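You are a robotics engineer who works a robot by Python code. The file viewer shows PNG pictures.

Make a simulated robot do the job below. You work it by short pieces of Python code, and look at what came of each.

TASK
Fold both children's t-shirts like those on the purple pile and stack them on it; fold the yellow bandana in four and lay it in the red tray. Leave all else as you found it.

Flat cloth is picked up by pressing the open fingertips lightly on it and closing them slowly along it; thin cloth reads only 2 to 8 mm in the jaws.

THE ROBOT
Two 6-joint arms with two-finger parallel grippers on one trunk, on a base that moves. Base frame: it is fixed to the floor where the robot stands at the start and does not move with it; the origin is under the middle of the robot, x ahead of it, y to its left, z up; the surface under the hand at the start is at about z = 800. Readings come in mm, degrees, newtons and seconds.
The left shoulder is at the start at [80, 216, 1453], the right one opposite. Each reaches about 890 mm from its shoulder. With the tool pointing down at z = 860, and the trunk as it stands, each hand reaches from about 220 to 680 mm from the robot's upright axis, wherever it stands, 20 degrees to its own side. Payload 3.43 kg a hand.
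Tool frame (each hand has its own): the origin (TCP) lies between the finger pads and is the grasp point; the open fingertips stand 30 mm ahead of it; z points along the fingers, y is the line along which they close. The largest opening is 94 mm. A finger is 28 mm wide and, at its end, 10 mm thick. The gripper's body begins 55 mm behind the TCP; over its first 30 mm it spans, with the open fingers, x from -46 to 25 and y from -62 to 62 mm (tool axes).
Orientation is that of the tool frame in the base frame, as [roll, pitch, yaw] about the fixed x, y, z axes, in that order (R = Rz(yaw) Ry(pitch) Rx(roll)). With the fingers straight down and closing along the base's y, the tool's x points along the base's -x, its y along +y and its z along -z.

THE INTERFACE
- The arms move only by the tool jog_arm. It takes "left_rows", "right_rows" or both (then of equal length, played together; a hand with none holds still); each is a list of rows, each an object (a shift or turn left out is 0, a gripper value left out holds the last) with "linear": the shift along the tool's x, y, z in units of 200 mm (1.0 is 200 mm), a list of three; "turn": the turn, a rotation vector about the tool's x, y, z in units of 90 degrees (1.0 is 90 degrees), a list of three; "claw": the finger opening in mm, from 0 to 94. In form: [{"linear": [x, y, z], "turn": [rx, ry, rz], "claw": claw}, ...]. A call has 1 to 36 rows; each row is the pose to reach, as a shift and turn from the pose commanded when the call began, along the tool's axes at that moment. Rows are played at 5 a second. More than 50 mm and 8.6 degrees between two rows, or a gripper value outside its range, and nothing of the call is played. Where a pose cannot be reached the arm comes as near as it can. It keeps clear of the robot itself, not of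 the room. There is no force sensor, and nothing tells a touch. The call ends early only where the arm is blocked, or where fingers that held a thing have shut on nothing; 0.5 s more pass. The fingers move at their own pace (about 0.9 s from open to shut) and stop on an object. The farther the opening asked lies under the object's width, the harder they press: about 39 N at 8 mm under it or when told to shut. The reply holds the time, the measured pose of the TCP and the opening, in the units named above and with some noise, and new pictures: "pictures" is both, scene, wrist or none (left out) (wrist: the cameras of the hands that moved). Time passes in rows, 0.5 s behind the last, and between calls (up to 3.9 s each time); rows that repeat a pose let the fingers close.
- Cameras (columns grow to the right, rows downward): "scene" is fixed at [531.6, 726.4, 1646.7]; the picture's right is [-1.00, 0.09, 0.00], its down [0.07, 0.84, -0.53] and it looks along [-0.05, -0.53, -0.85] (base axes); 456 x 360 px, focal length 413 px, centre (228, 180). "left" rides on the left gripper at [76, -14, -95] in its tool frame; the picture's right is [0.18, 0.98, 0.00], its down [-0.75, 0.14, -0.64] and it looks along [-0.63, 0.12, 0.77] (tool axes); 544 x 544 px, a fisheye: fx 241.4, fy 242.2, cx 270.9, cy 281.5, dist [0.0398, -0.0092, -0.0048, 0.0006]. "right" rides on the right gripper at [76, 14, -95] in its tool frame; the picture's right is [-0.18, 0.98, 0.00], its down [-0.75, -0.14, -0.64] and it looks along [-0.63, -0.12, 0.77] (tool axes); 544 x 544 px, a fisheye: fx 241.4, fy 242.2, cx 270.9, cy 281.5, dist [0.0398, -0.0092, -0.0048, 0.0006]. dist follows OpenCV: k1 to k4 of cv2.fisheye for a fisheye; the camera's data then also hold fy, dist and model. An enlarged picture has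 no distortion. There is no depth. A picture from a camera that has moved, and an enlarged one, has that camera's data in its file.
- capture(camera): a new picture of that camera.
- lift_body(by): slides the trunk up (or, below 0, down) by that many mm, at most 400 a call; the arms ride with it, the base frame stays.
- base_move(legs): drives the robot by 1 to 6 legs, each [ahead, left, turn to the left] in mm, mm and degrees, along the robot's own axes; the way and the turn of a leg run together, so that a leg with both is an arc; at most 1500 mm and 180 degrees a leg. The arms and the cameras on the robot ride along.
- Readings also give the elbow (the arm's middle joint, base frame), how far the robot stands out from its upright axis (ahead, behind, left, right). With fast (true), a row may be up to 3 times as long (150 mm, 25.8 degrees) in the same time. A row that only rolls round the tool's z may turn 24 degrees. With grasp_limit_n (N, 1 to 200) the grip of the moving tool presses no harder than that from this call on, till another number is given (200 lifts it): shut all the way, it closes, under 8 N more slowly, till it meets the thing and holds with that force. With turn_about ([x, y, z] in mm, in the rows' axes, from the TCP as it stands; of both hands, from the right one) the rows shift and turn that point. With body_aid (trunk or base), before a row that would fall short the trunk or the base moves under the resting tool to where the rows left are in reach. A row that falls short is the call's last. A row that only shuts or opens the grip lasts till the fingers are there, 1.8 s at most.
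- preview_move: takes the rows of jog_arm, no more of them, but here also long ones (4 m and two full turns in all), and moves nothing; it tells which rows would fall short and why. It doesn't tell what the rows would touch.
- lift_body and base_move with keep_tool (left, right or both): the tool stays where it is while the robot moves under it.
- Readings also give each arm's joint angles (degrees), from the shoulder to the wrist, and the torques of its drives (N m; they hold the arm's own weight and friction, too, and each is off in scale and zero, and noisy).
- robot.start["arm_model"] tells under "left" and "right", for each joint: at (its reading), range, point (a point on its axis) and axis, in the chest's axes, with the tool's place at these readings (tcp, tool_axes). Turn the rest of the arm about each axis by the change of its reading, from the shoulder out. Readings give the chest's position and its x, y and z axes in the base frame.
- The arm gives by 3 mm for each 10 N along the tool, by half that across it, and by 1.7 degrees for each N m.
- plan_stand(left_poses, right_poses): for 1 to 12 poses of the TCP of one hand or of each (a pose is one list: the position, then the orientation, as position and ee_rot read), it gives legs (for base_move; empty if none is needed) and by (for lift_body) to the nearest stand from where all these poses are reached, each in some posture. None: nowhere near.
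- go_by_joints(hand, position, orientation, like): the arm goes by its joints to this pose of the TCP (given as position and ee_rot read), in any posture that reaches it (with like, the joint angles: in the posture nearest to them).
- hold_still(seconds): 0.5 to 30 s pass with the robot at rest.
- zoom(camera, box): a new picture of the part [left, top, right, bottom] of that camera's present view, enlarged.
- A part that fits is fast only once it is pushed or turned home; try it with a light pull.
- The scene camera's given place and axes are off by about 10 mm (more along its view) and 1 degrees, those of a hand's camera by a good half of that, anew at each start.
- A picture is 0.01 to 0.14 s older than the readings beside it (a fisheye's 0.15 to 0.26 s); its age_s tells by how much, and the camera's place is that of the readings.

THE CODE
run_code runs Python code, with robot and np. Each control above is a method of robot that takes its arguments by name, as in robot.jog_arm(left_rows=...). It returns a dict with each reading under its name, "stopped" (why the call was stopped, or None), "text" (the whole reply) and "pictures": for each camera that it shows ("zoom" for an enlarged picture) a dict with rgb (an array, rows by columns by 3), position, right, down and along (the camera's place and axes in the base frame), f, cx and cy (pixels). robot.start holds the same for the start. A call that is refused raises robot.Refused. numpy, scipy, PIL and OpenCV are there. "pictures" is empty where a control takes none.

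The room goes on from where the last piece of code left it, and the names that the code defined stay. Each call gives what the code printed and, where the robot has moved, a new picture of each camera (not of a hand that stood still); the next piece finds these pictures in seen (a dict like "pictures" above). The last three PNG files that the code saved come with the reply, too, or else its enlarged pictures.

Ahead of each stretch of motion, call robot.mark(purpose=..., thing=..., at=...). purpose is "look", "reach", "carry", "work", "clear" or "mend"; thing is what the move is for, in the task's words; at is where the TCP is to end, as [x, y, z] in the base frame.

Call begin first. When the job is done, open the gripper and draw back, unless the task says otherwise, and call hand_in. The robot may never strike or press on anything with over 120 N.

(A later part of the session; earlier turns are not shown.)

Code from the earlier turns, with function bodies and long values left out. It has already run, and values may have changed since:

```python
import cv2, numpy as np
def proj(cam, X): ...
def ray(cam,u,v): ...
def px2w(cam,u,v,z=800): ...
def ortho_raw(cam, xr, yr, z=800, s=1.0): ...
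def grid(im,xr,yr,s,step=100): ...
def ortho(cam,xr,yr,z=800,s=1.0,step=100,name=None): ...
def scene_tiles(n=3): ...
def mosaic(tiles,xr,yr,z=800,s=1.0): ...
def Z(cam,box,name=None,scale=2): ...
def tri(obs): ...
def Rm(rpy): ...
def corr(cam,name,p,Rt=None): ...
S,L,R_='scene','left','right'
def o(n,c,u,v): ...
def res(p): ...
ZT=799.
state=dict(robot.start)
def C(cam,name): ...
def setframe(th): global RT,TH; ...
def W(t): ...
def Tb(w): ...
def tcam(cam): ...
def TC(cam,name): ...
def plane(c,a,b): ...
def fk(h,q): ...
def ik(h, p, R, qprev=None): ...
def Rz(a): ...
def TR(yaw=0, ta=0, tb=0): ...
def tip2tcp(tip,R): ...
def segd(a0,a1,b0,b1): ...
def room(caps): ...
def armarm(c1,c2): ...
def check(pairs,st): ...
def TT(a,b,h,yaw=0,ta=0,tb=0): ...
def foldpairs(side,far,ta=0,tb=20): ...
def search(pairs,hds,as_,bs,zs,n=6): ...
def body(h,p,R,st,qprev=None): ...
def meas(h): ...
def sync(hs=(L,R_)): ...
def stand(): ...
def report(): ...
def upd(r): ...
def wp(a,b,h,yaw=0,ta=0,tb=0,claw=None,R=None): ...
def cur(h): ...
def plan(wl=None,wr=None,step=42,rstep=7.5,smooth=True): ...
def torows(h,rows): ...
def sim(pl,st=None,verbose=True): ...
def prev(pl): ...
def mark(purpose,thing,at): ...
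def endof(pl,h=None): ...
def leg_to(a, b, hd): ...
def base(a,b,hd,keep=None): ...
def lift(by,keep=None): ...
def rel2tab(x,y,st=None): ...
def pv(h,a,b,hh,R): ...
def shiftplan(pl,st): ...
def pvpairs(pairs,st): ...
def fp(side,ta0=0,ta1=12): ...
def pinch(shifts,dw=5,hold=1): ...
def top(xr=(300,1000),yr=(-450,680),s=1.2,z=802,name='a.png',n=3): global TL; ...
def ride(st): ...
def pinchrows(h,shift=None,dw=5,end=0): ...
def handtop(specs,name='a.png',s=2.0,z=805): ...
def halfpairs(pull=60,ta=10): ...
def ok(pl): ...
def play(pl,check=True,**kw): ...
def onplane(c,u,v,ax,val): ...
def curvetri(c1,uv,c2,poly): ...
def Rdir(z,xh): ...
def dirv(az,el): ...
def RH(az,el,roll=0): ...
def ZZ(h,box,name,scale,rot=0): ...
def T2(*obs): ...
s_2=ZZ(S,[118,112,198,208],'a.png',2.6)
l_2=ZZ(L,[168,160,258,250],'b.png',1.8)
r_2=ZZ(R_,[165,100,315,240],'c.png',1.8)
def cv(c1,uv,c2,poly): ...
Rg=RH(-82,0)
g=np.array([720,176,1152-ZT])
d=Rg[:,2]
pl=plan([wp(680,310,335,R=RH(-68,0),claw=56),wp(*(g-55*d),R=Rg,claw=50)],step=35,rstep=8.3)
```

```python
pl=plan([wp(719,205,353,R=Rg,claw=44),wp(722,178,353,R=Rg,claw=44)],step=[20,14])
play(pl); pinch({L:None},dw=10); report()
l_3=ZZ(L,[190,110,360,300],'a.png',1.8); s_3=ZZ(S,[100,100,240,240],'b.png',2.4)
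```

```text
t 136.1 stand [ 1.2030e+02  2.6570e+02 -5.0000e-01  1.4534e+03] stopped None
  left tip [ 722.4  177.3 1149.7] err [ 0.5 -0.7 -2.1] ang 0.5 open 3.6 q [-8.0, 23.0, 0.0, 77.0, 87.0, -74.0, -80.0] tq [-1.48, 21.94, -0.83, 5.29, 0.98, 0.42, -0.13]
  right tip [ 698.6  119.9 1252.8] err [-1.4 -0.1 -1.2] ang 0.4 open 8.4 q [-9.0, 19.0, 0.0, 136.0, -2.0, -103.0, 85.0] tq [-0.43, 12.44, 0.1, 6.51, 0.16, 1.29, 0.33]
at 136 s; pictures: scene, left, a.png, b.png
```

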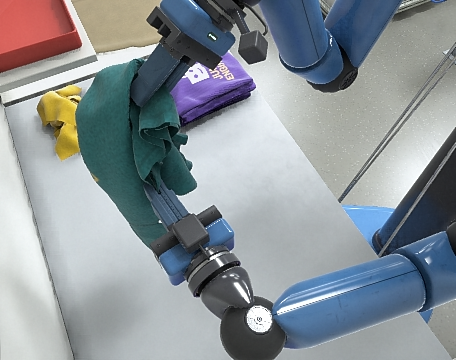

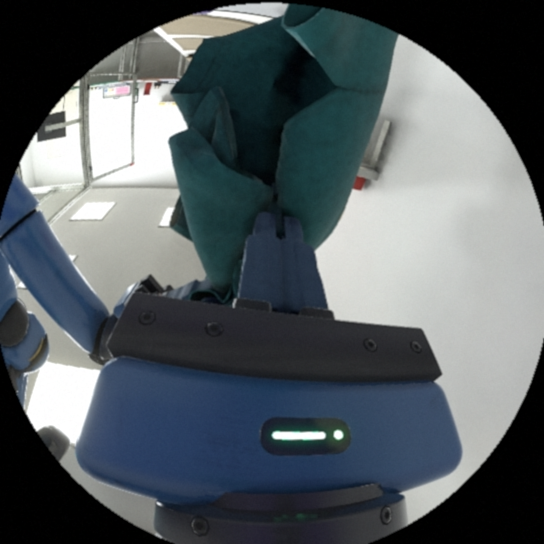

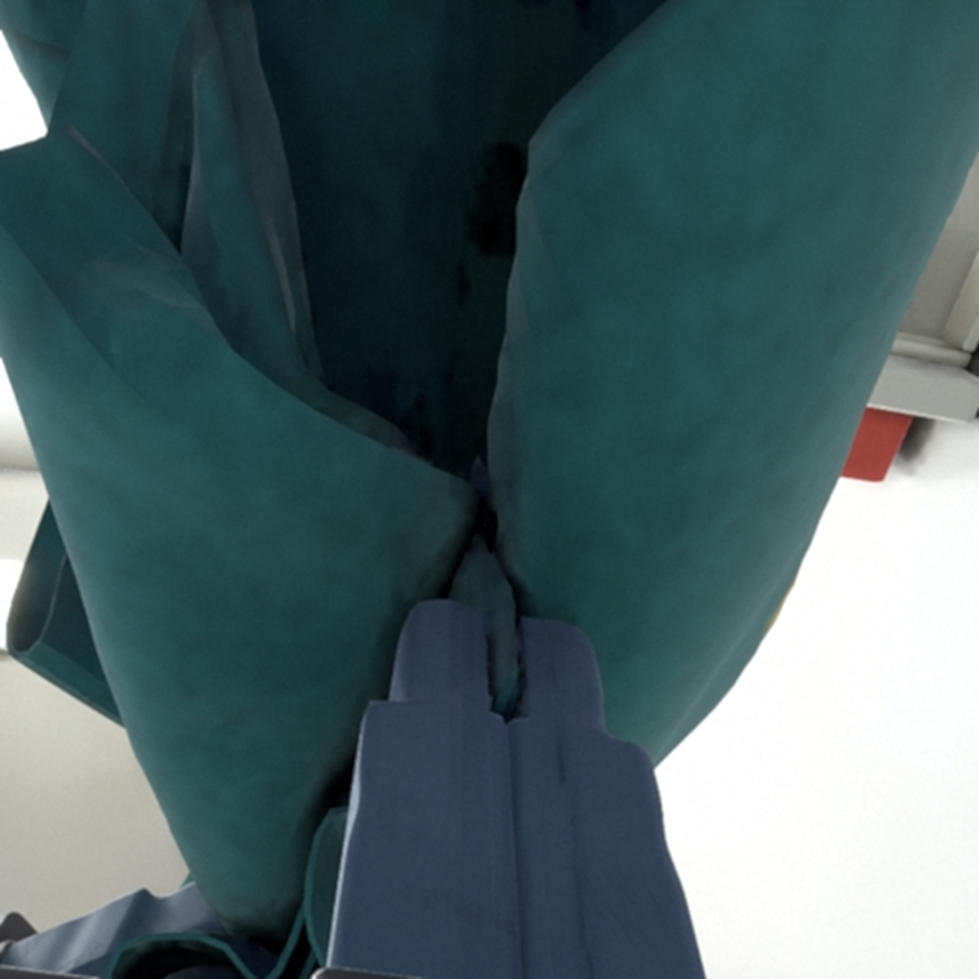

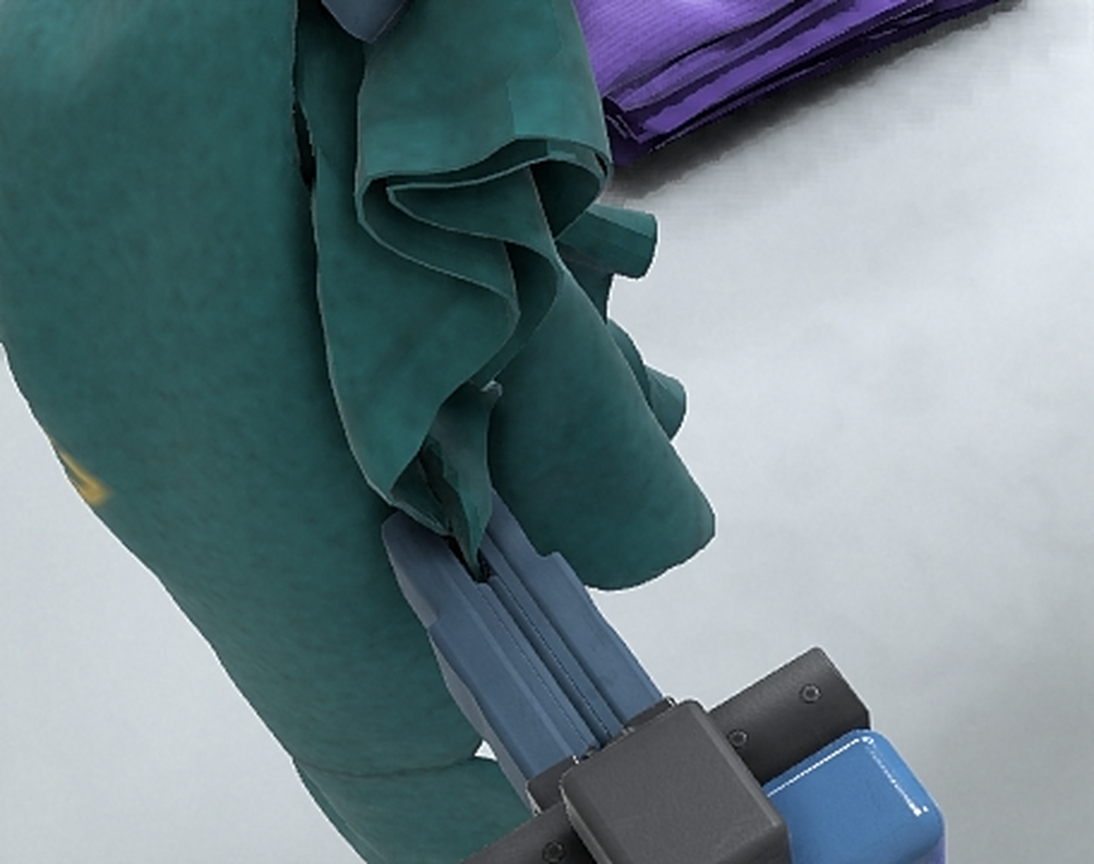

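```python
pl=plan([wp(712,215,440,R=RH(-76,0)),wp(708,218,455,R=RH(-74,0)),wp(704,222,468,R=RH(-72,0)),wp(690,235,520,R=RH(-68,0)),wp(665,260,605,R=RH(-62,0))],
        [wp(698,112,425,-76,54,8),wp(696,108,418,-74,54,9,claw=35),wp(690,102,412,-70,54,10,claw=60),wp(630,65,405,-50,58,14,claw=70),wp(570,70,300,R=RH(42,-12),claw=70)],step=[30,8,8,35,35],rstep=8.3)
sim(pl); mark('work','teal t-shirt',endof(pl,L)); play(pl); report()
```

```text
22 rows {'reach': (-0.1, 'right', 12, 'j4'), 'room': (101, 'left', 0, 'left wall/0'), 'arms': (73, 1), 'dq': (13.9, 'right', 16)}
right hand would fall short: row 13, 19, 20, 21, 22 (row 13: joint 3 at its end (1 is at the shoulder); short by 7.0 mm and 4.0 degrees; the last pose is in reach with the trunk moved by -50.0 mm; with body_aid the robot looks for a place from which the rows are in reach)
Traceback (most recent call last):
  File "code67", line 4, in <module>
    sim(pl); mark('work','teal t-shirt',endof(pl,L)); play(pl); report()
                                                      ~~~~^^^^
  File "code42", line 12, in play
    if check and not ok(part): raise Exception('preview fails')
                               ^^^^^^^^^^^^^^^^^^^^^^^^^^^^^^^^
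Exception: preview fails
at 136 s; pictures: scene
```

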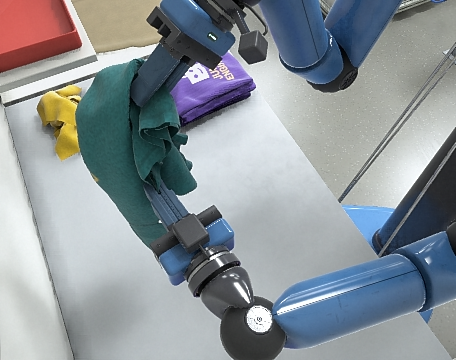

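```python
def qs(pl,h,every=2):
    q=np.array(state[h+'_joint angles']); st=stand()
    for i,(p_,R,c) in enumerate(pl[h]):
        q=body(h,p_,R,st,q)[0]
        if i%every==0 or i==len(pl[h])-1: print(i,q.round().astype(int).tolist())
pl=plan([wp(712,215,440,R=RH(-76,0)),wp(708,218,455,R=RH(-74,0)),wp(704,222,468,R=RH(-72,0)),wp(695,240,530,R=RH(-68,0)),wp(685,270,605,R=RH(-62,0))],
        [wp(698,112,425,-76,54,8),wp(696,108,418,-74,54,9,claw=35),wp(692,100,410,-70,54,10,claw=60),wp(665,45,365,-45,57,12,claw=70),wp(610,80,285,R=RH(38,-22),claw=70)],step=[30,8,8,35,35],rstep=8.3)
sim(pl); qs(pl,R_,3); print(ok(pl))
```

```text
21 rows {'reach': (9.8, 'right', 10, 'j4'), 'room': (101, 'left', 0, 'left wall/0'), 'arms': (73, 1), 'dq': (12.5, 'right', 15)}
0 [-9, 17, 0, 136, -1, -100, 85]
3 [-7, 13, 0, 136, 2, -94, 83]
6 [-5, 11, 0, 136, 4, -93, 81]
9 [0, 6, 0, 137, 9, -87, 66]
12 [11, -6, 0, 136, 23, -74, 30]
15 [19, -12, 0, 132, 41, -67, -7]
18 [23, -14, 0, 127, 54, -70, -41]
20 [23, -13, 0, 125, 58, -74, -59]
True
at 136 s; pictures: scene
```

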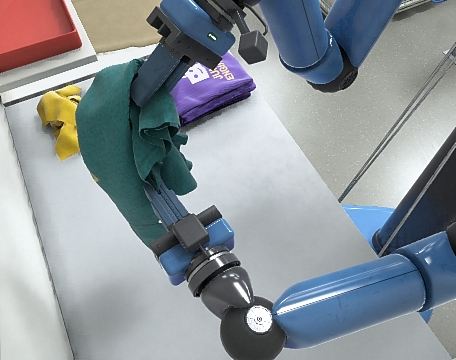

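```python
mark('work','teal t-shirt',endof(pl,L)); play(pl,check=False); report()
```

```text
t 140.7 stand [ 1.2030e+02  2.6570e+02 -5.0000e-01  1.4534e+03] stopped None
  left tip [ 685.2  269.6 1402.3] err [ 0.3 -0.4 -1.6] ang 0.4 open 3.6 q [0.0, 26.0, 0.0, 126.0, 65.0, -77.0, -26.0] tq [-1.45, 20.22, -0.96, 3.91, 0.5, 1.88, -0.13]
  right tip [ 608.9   80.  1082.8] err [-1.1  0.1 -1.2] ang 0.4 open 69.7 q [23.0, -14.0, 0.0, 124.0, 58.0, -73.0, -59.0] tq [0.01, 4.97, 0.5, 9.73, 0.73, 0.64, 0.21]
at 141 s; pictures: scene, right, left
```

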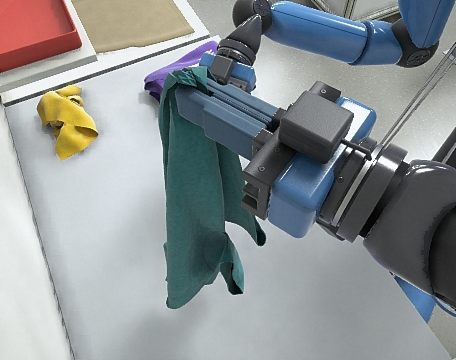

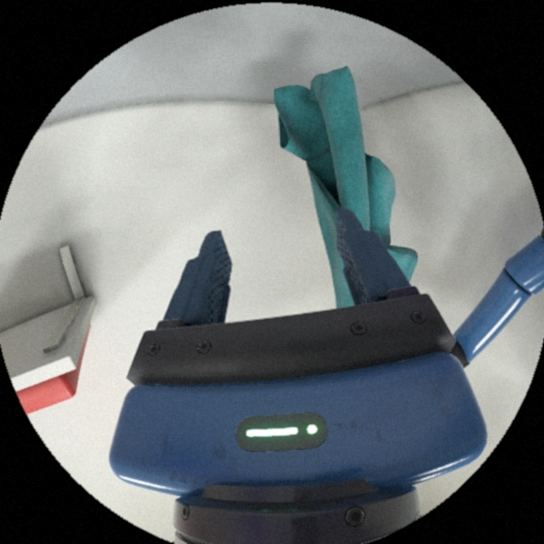

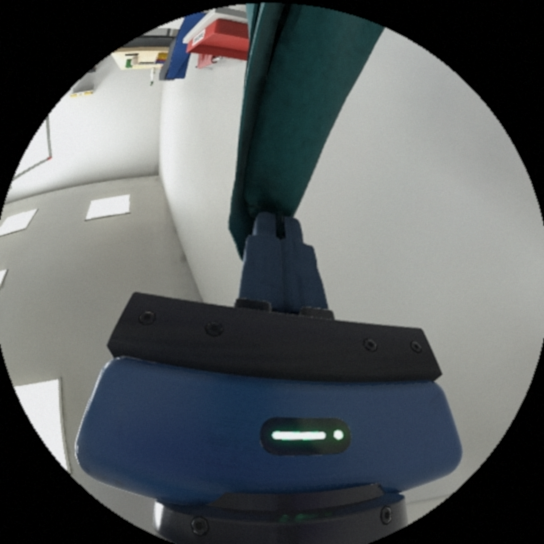

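```python
s_=ZZ(S,[140,130,290,320],'a.png',2.6); r_=ZZ(R_,[230,50,450,320],'b.png',1.9); r_2=ZZ(R_,[345,215,430,310],'c.png',1.5)
```

```text
at 144 s; pictures: a.png, b.png, c.png
```

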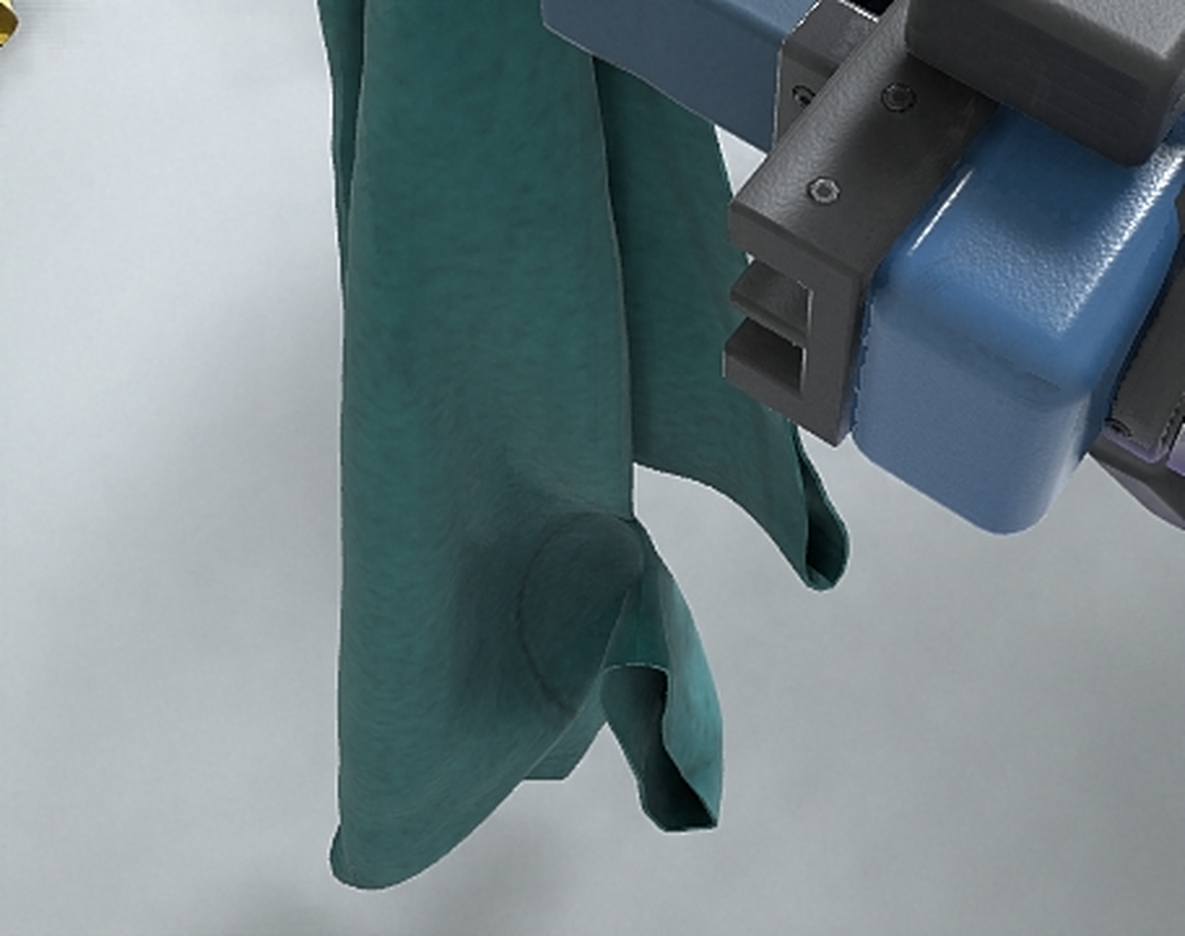

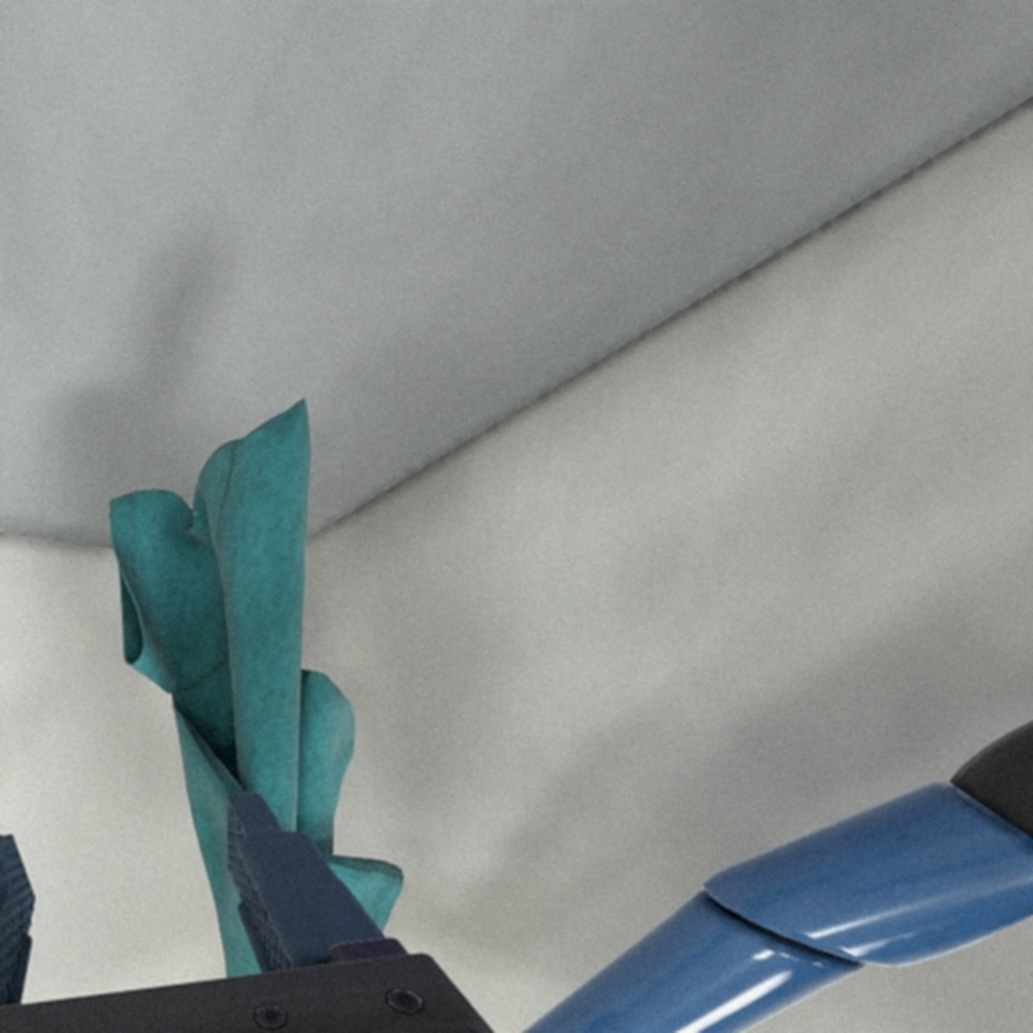

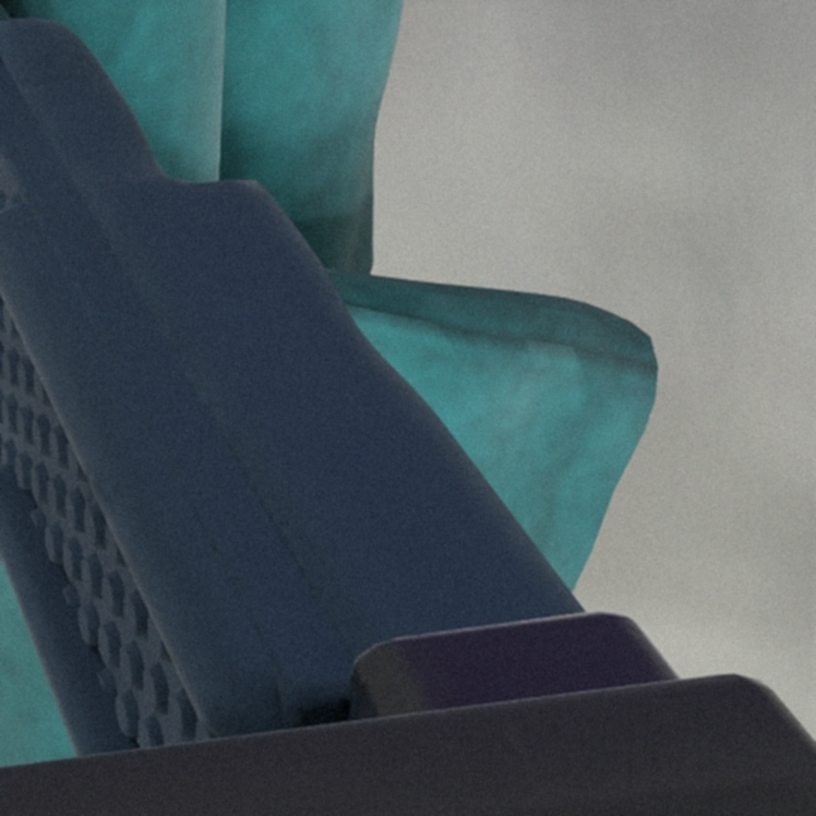

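```python
s_2=ZZ(S,[215,190,291,260],'a.png',2.2); r_2=ZZ(R_,[345,215,430,310],'c.png',1.5)
print('H2',T2((s_,825,588),(r_2,655,355)))
seam=[(655,350),(570,305),(370,277)]
for uv in((780,540),(740,497),(690,475),(640,465)): print('seam',cv(s_,uv,r_2,seam))
for uv in((848,540),(820,470),(800,425)): print('hem',cv(s_,uv,r_2,[(657,370),(620,480),(575,590)]))
```

```text
H2 (array([ 632.1,  330.1, 1152.6]), array([2.8, 2.8]))
seam (array([ 635.1,  307.7, 1138.5]), np.float64(0.1))
seam (array([ 637.4,  289.9, 1132.8]), np.float64(0.1))
seam (array([ 645.5,  275.8, 1127.7]), np.float64(0.0))
seam (array([ 651.5,  269.3, 1126.6]), np.float64(5.5))
hem (array([ 623.8,  320.3, 1152.6]), np.float64(0.7))
hem (array([ 626.1,  308.2, 1174.4]), np.float64(0.0))
hem (array([ 627.7,  300.1, 1186.6]), np.float64(0.4))
at 144 s; pictures: a.png, c.png
```

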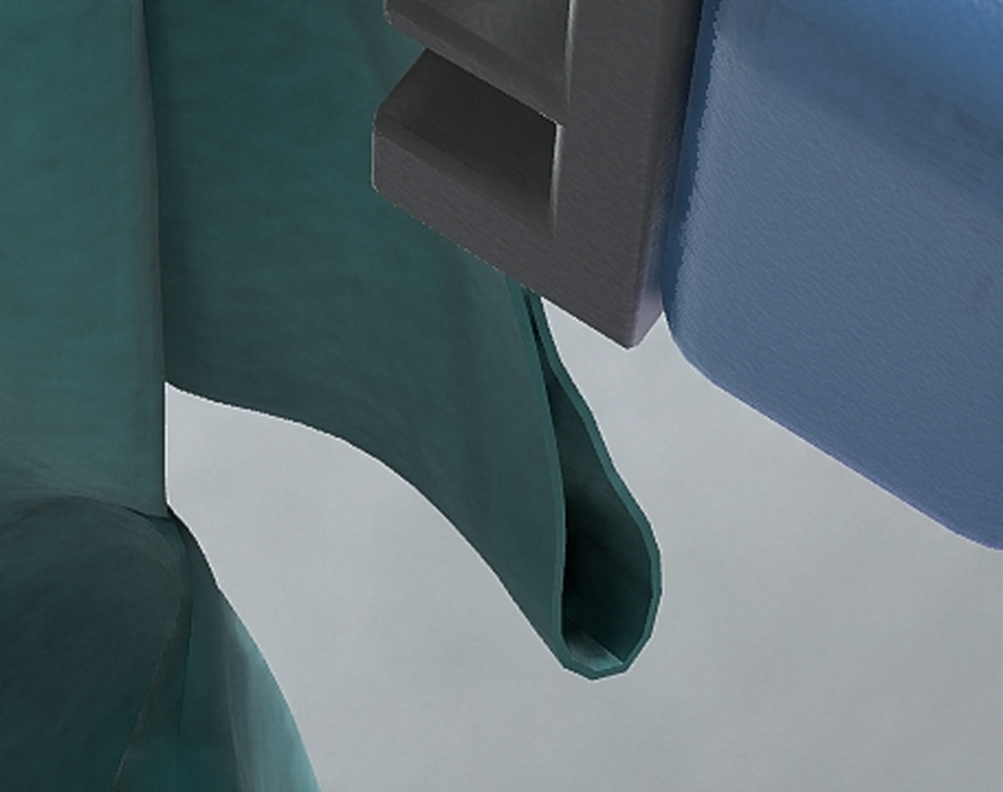

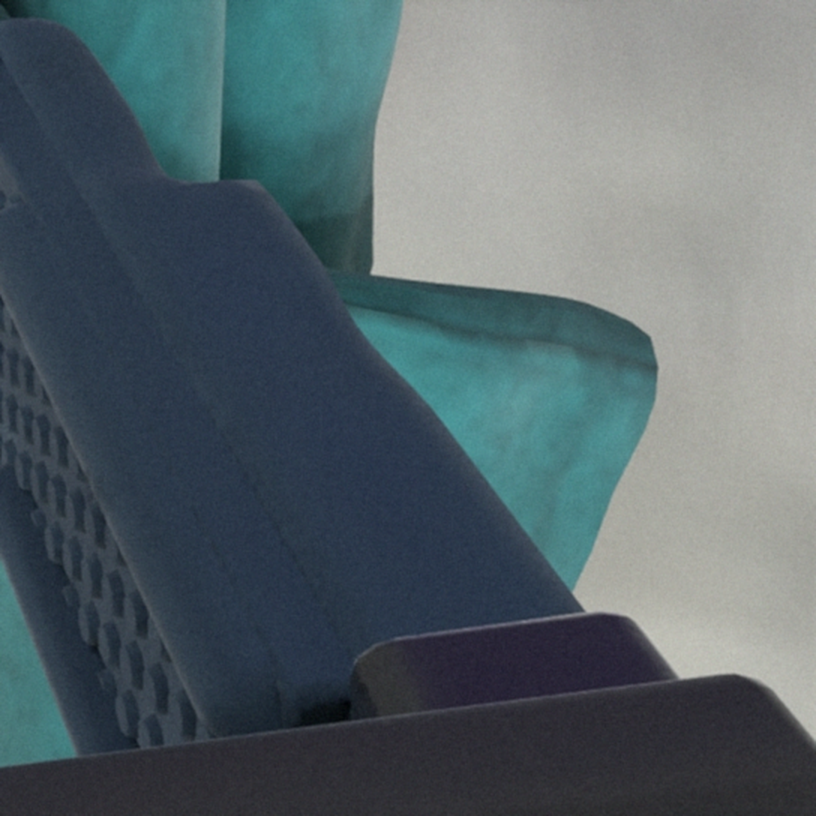

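```python
pl=plan([wp(725,255,607,R=RH(-25,0)),wp(750,215,607,R=RH(13,0))],[wp(600,125,325,R=RH(22,-15),claw=65),wp(590,165,355,R=RH(6,-8),claw=60)],step=35,rstep=7)
sim(pl); qs(pl,L,4); mark('work','teal t-shirt',endof(pl,L)); play(pl); report()
```

```text
12 rows {'reach': (9.9, 'right', 9, 'j4'), 'room': (101, 'left', 0, 'left wall/0'), 'arms': (50, 11), 'dq': (16.0, 'right', 9)}
0 [-2, 24, 0, 129, 56, -74, -22]
4 [-17, 22, 0, 134, 15, -67, -6]
8 [-35, 26, 0, 126, -33, -66, 15]
11 [-44, 34, 0, 110, -63, -72, 32]
t 147.1 stand [ 1.2060e+02  2.6450e+02 -5.0000e-01  1.4534e+03] stopped None
  left tip [ 751.   212.7 1403.9] err [ 1.  -2.2 -2.1] ang 0.4 open 3.6 q [-44.0, 34.0, 0.0, 110.0, -63.0, -71.0, 32.0] tq [-1.16, 23.9, -1.13, 4.85, -0.51, 1.66, -0.12]
  right tip [ 588.7  164.4 1153. ] err [-1.3 -0.7 -1. ] ang 0.3 open 59.8 q [-30.0, -26.0, 0.0, 136.0, -42.0, -36.0, 39.0] tq [0.37, 1.8, 0.07, 9.63, -0.03, 1.19, 0.08]
at 148 s; pictures: scene, right, left
```

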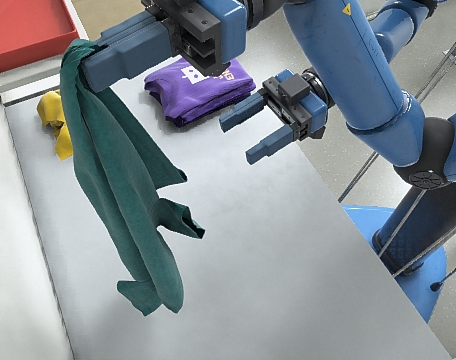

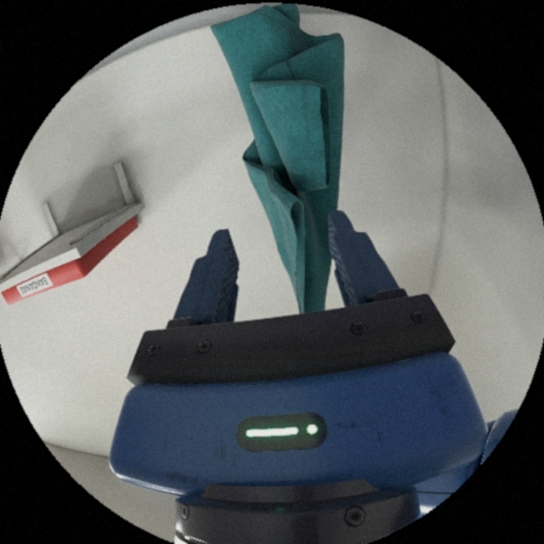

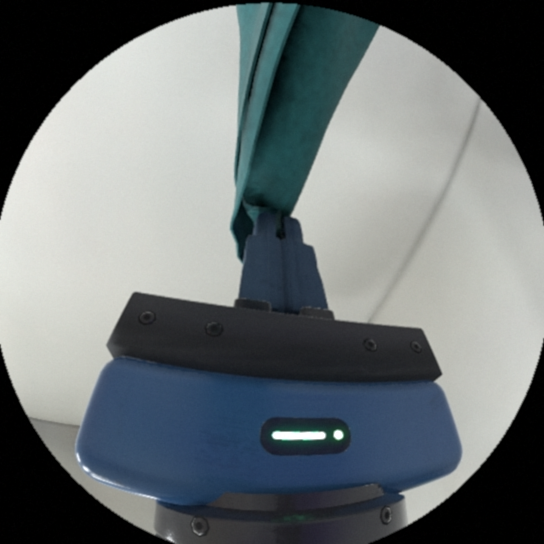

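```python
s_=ZZ(S,[125,125,225,250],'a.png',2.4); r_=ZZ(R_,[225,100,355,300],'b.png',1.8)
```

```text
at 152 s; pictures: a.png, b.png
```

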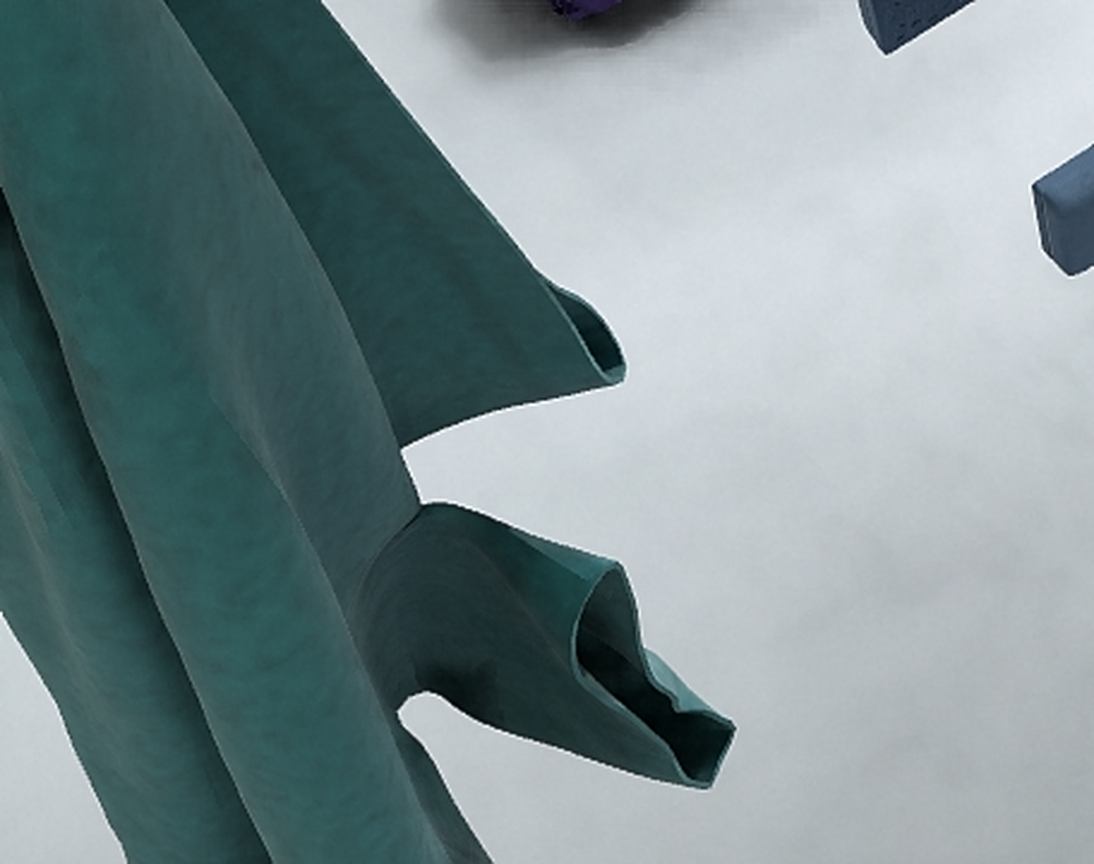

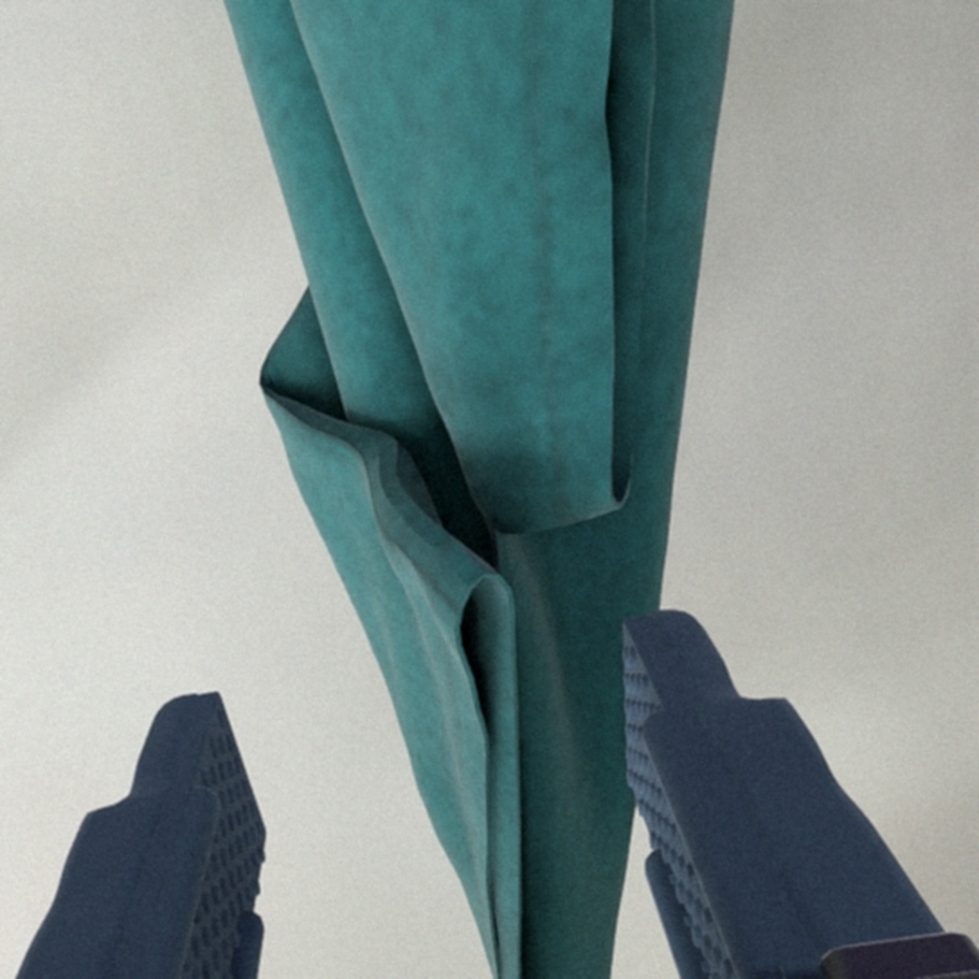

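```python
print('H2',T2((s_,613,383),(r_,490,575)))
seam=[(500,570),(445,525),(395,440),(340,418)]
for uv in((560,396),(490,413),(440,428),(403,447)): print('seam',cv(s_,uv,r_,seam))
for uv in((545,280),(470,190),(400,100)): print('hem',cv(s_,uv,r_,[(505,600),(500,750),(505,979)]))
print('sleeve',T2((s_,618,563),(r_,622,505)))
```

```text
H2 (array([ 680.6,  191. , 1150.8]), array([0.9, 0.9]))
seam (array([ 690.3,  185.6, 1143.5]), np.float64(0.0))
seam (array([ 701.4,  166.2, 1115.9]), np.float64(0.0))
seam (array([ 712.3,  164.9, 1115.8]), np.float64(0.0))
seam (array([ 721.1,  166.5, 1117.3]), np.float64(0.0))
hem (array([ 689.5,  189.8, 1191.1]), np.float64(0.2))
hem (array([ 699. ,  187.8, 1223.9]), np.float64(0.3))
hem (array([ 706.9,  186.3, 1253. ]), np.float64(0.4))
sleeve (array([ 695.2,  226.6, 1144.7]), array([0.1, 0.1]))
at 152 s; pictures: none, as the robot has not moved
```

```python
Rg=RH(0,-6)
pl=plan(None,[wp(660,187,361,R=Rg,claw=40),wp(706,187,356,R=Rg,claw=40)],step=[30,16])
w=sim(pl); qs(pl,R_,2)
if w['arms'][0]>5:
    mark('reach','teal t-shirt',endof(pl,R_)); play(pl); pinch({R_:None},dw=10); report()
    s_=ZZ(S,[125,125,225,250],'a.png',2.0); r_=ZZ(R_,[200,100,380,300],'b.png',1.5)
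```

```text
6 rows {'reach': (14.2, 'right', 0, 'j4'), 'room': (103, 'left', 5, 'left wall/0'), 'arms': (22, 2), 'dq': (4.8, 'right', 1)}
0 [-31, -20, 0, 133, -45, -40, 41]
2 [-32, -12, 0, 126, -50, -43, 45]
4 [-28, -7, 0, 121, -46, -40, 42]
5 [-27, -6, 0, 119, -45, -39, 41]
right hand would fall short: row 3, 4 (row 3: the arm would meet the other arm; short by 4.0 mm and 0.0 degrees; another posture of the arm reaches the last pose; with body_aid the robot looks for a place from which the rows are in reach)
Traceback (most recent call last):
  File "code75", line 6, in <module>
    mark('reach','teal t-shirt',endof(pl,R_)); play(pl); pinch({R_:None},dw=10); report()
                                               ~~~~^^^^
  File "code42", line 12, in play
    if check and not ok(part): raise Exception('preview fails')
                               ^^^^^^^^^^^^^^^^^^^^^^^^^^^^^^^^
Exception: preview fails
at 152 s; pictures: scene
```

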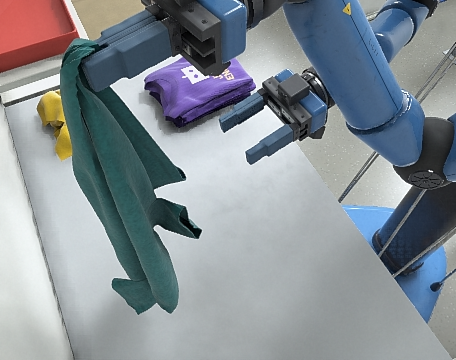

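```python
s_=ZZ(S,[125,125,225,250],'a.png',2.4); r_=ZZ(R_,[225,100,355,300],'b.png',1.8)
Rg=RH(8,0)
pl=plan(None,[wp(660,184,357,R=Rg,claw=40),wp(706,188,357,R=Rg,claw=40)],step=[30,16])
w=sim(pl); print(ok(pl))
```

```text
6 rows {'reach': (15.1, 'right', 0, 'j4'), 'room': (103, 'left', 5, 'left wall/0'), 'arms': (56, 0), 'dq': (4.6, 'right', 2)}
True
at 152 s; pictures: scene, a.png, b.png
```

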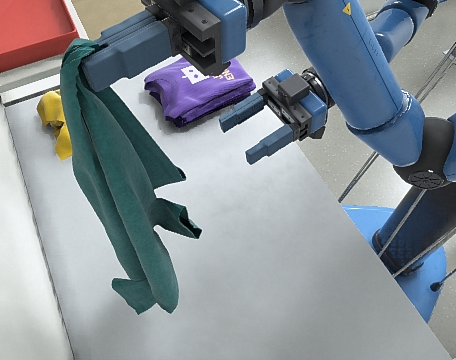

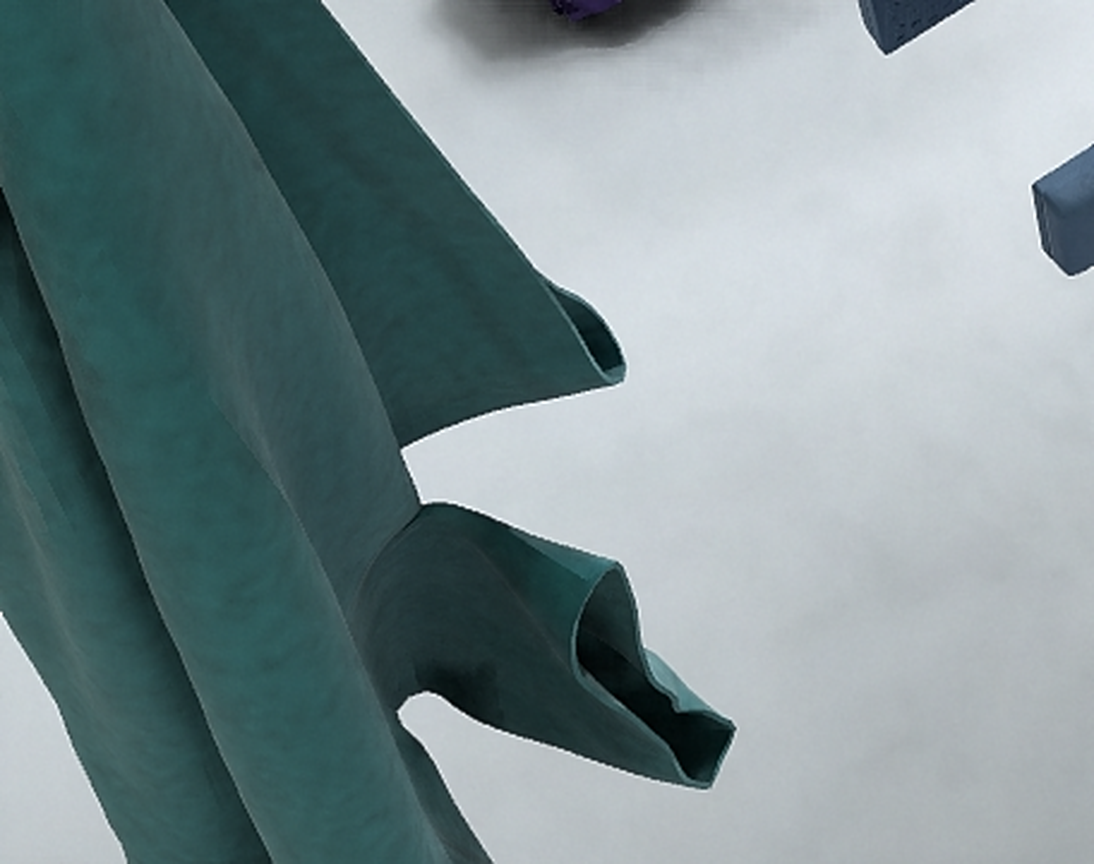

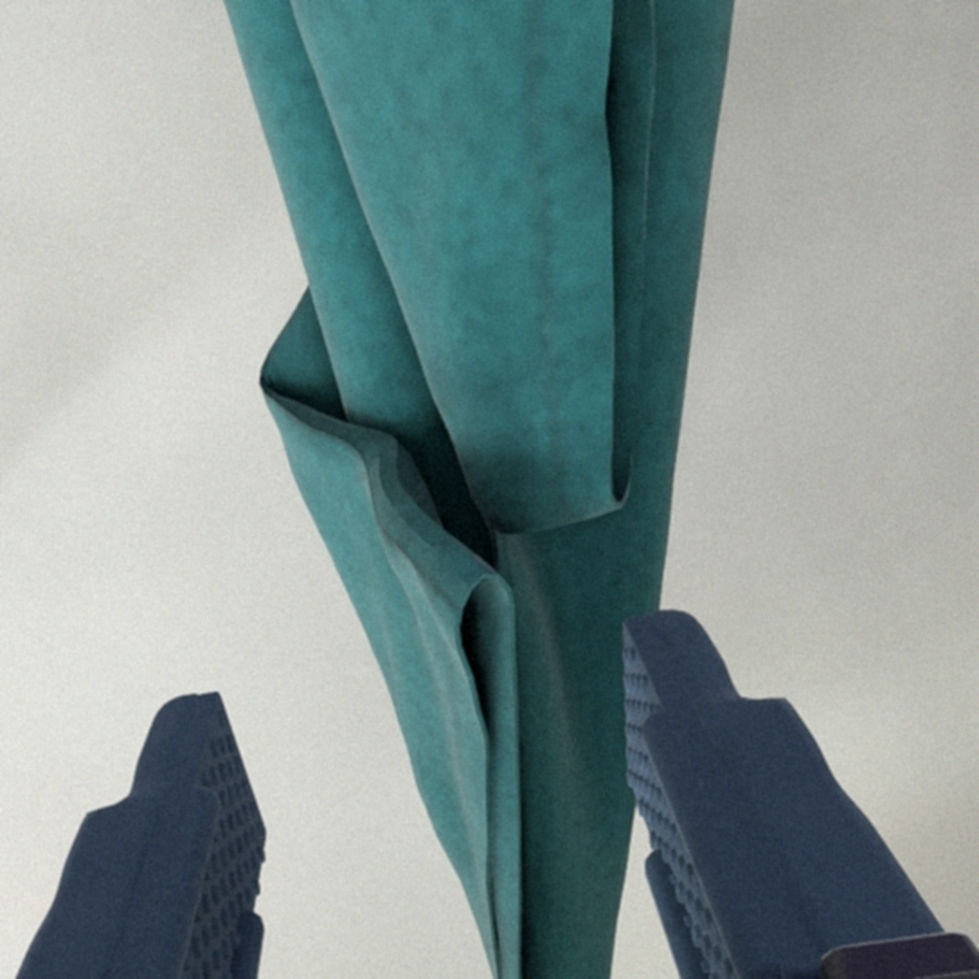

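```python
pl=plan(None,[wp(660,184,357,R=Rg,claw=44),wp(707,189,357,R=Rg,claw=44)],step=[30,16])
mark('reach','teal t-shirt',endof(pl,R_))
pl[R_]+=[(pl[R_][-1][0],Rg,c) for c in(34,24,13,0,0)]
play(pl,check=False); report()
s_=ZZ(S,[125,125,225,250],'a.png',2.0); r_=ZZ(R_,[200,100,380,300],'b.png',1.5)
```

```text
t 160.6 stand [ 1.2030e+02  2.6560e+02 -5.0000e-01  1.4534e+03] stopped None
  left tip [ 750.2  214.2 1404.3] err [ 0.2 -0.9 -1.7] ang 0.3 open 3.6 q [-45.0, 34.0, 0.0, 110.0, -64.0, -72.0, 32.0] tq [-1.71, 24.1, -0.92, 4.6, -0.55, 1.83, -0.18]
  right tip [ 705.3  189.2 1155.2] err [-1.7  0.  -0.8] ang 0.4 open 3.1 q [-22.0, -9.0, 0.0, 117.0, -36.0, -22.0, 34.0] tq [-0.45, 7.24, 0.05, 10.17, 0.0, 1.17, 0.19]
at 161 s; pictures: scene, right, left, a.png, b.png
```

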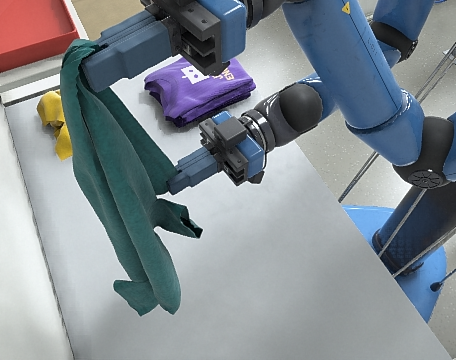

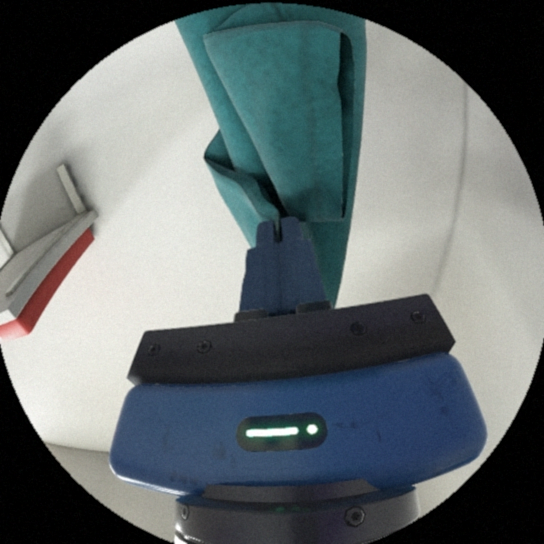

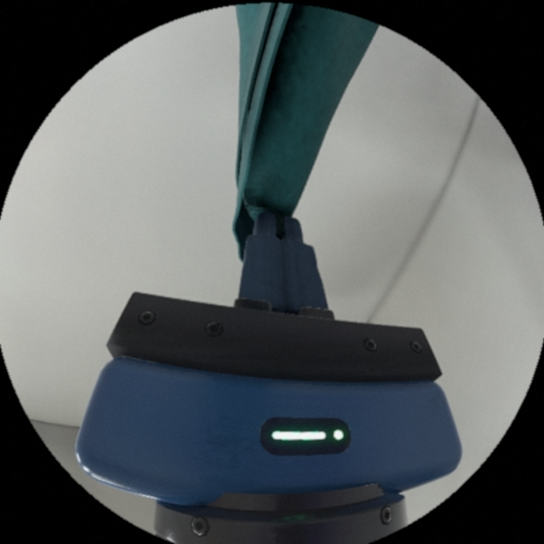

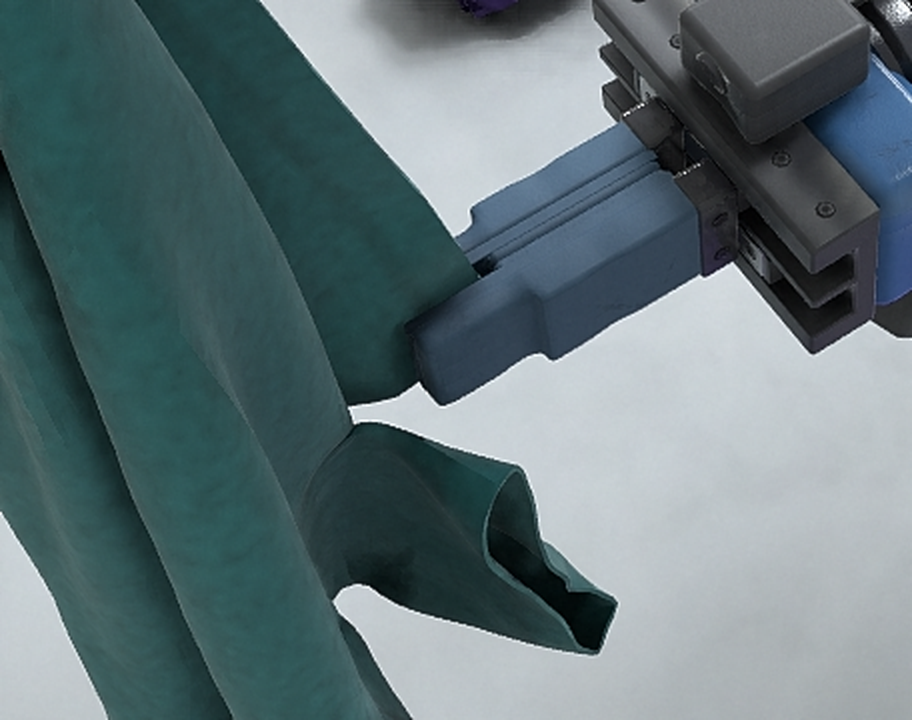

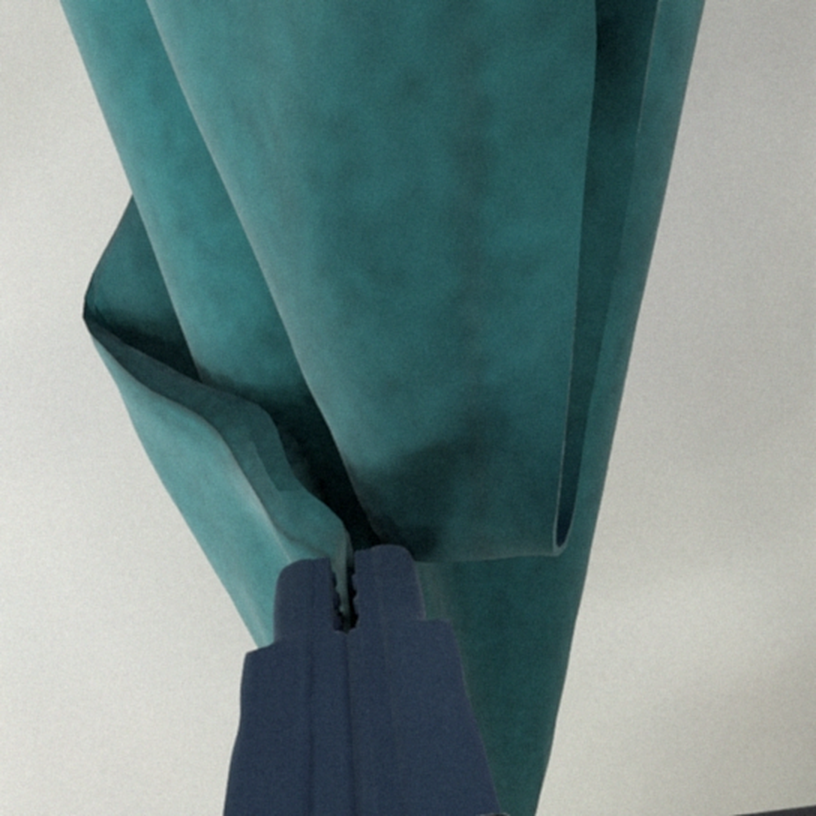

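```python
pl=plan([wp(745,285,580,R=RH(8,-6,-25)),wp(735,345,545,R=RH(3,-15,-60)),wp(730,372,520,R=RH(0,-25,-90))],
        [wp(712,135,385,R=RH(6,-6,25)),wp(724,105,455,R=RH(3,-15,60)),wp(730,108,520,R=RH(0,-25,90))],step=30,rstep=7)
print(RH(0,-25,-90)[:,0],RH(0,-25,90)[:,0],[round(np.linalg.norm((a[0]+30*a[1][:,2])-(b[0]+30*b[1][:,2]))) for a,b in zip(pl[L],pl[R_])])
sim(pl); qs(pl,L,5); qs(pl,R_,5)
```

```text
[-9.38401050e-17 -1.00000000e+00 -2.01240755e-16] [-9.38401050e-17  1.00000000e+00 -2.01240755e-16] [249, 247, 247, 248, 249, 250, 252, 254, 256, 257, 257, 259, 260, 262, 264]
15 rows {'reach': (10.6, 'right', 12, 'j4'), 'room': (101, 'left', 0, 'left wall/0'), 'arms': (49, 13), 'dq': (7.2, 'right', 1)}
0 [-42, 32, 0, 114, -59, -72, 35]
5 [-32, 25, 0, 127, -40, -78, 54]
10 [-24, 23, 0, 133, -26, -85, 77]
14 [-19, 24, 0, 134, -17, -94, 97]
0 [-19, -9, 0, 119, -28, -25, 32]
5 [-11, -4, 0, 129, -9, -44, 44]
10 [-9, 8, 0, 136, -7, -71, 70]
14 [-11, 23, 0, 136, -9, -94, 94]
at 161 s; pictures: none, as the robot has not moved
```

```python
pl=plan([wp(745,285,580,R=RH(8,-6,25)),wp(735,345,545,R=RH(3,-15,60)),wp(730,372,520,R=RH(0,-25,90))],
        [wp(712,135,385,R=RH(6,-6,-25)),wp(724,105,455,R=RH(3,-15,-60)),wp(730,108,520,R=RH(0,-25,-90))],step=30,rstep=7)
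sim(pl); mark('work','teal t-shirt',endof(pl,R_)); play(pl); report()
```

```text
15 rows {'reach': (10.5, 'right', 12, 'j4'), 'room': (101, 'left', 0, 'left wall/0'), 'arms': (87, 0), 'dq': (13.6, 'right', 1)}
t 164.2 stand [ 1.2040e+02  2.6560e+02 -5.0000e-01  1.4534e+03] stopped None
  left tip [ 730.3  371.2 1317.9] err [ 0.3 -0.8 -1.1] ang 0.2 open 3.6 q [-19.0, 24.0, 0.0, 134.0, -17.0, -94.0, -83.0] tq [-1.88, 18.7, -1.42, 3.78, -0.23, 1.87, -0.14]
  right tip [ 728.6  108.2 1317.8] err [-1.3  0.3 -1.1] ang 0.2 open 3.1 q [-11.0, 23.0, 0.0, 136.0, -10.0, -95.0, -86.0] tq [-0.34, 12.76, -0.23, 5.94, 0.07, 1.51, 0.19]
at 165 s; pictures: scene, right, left
```

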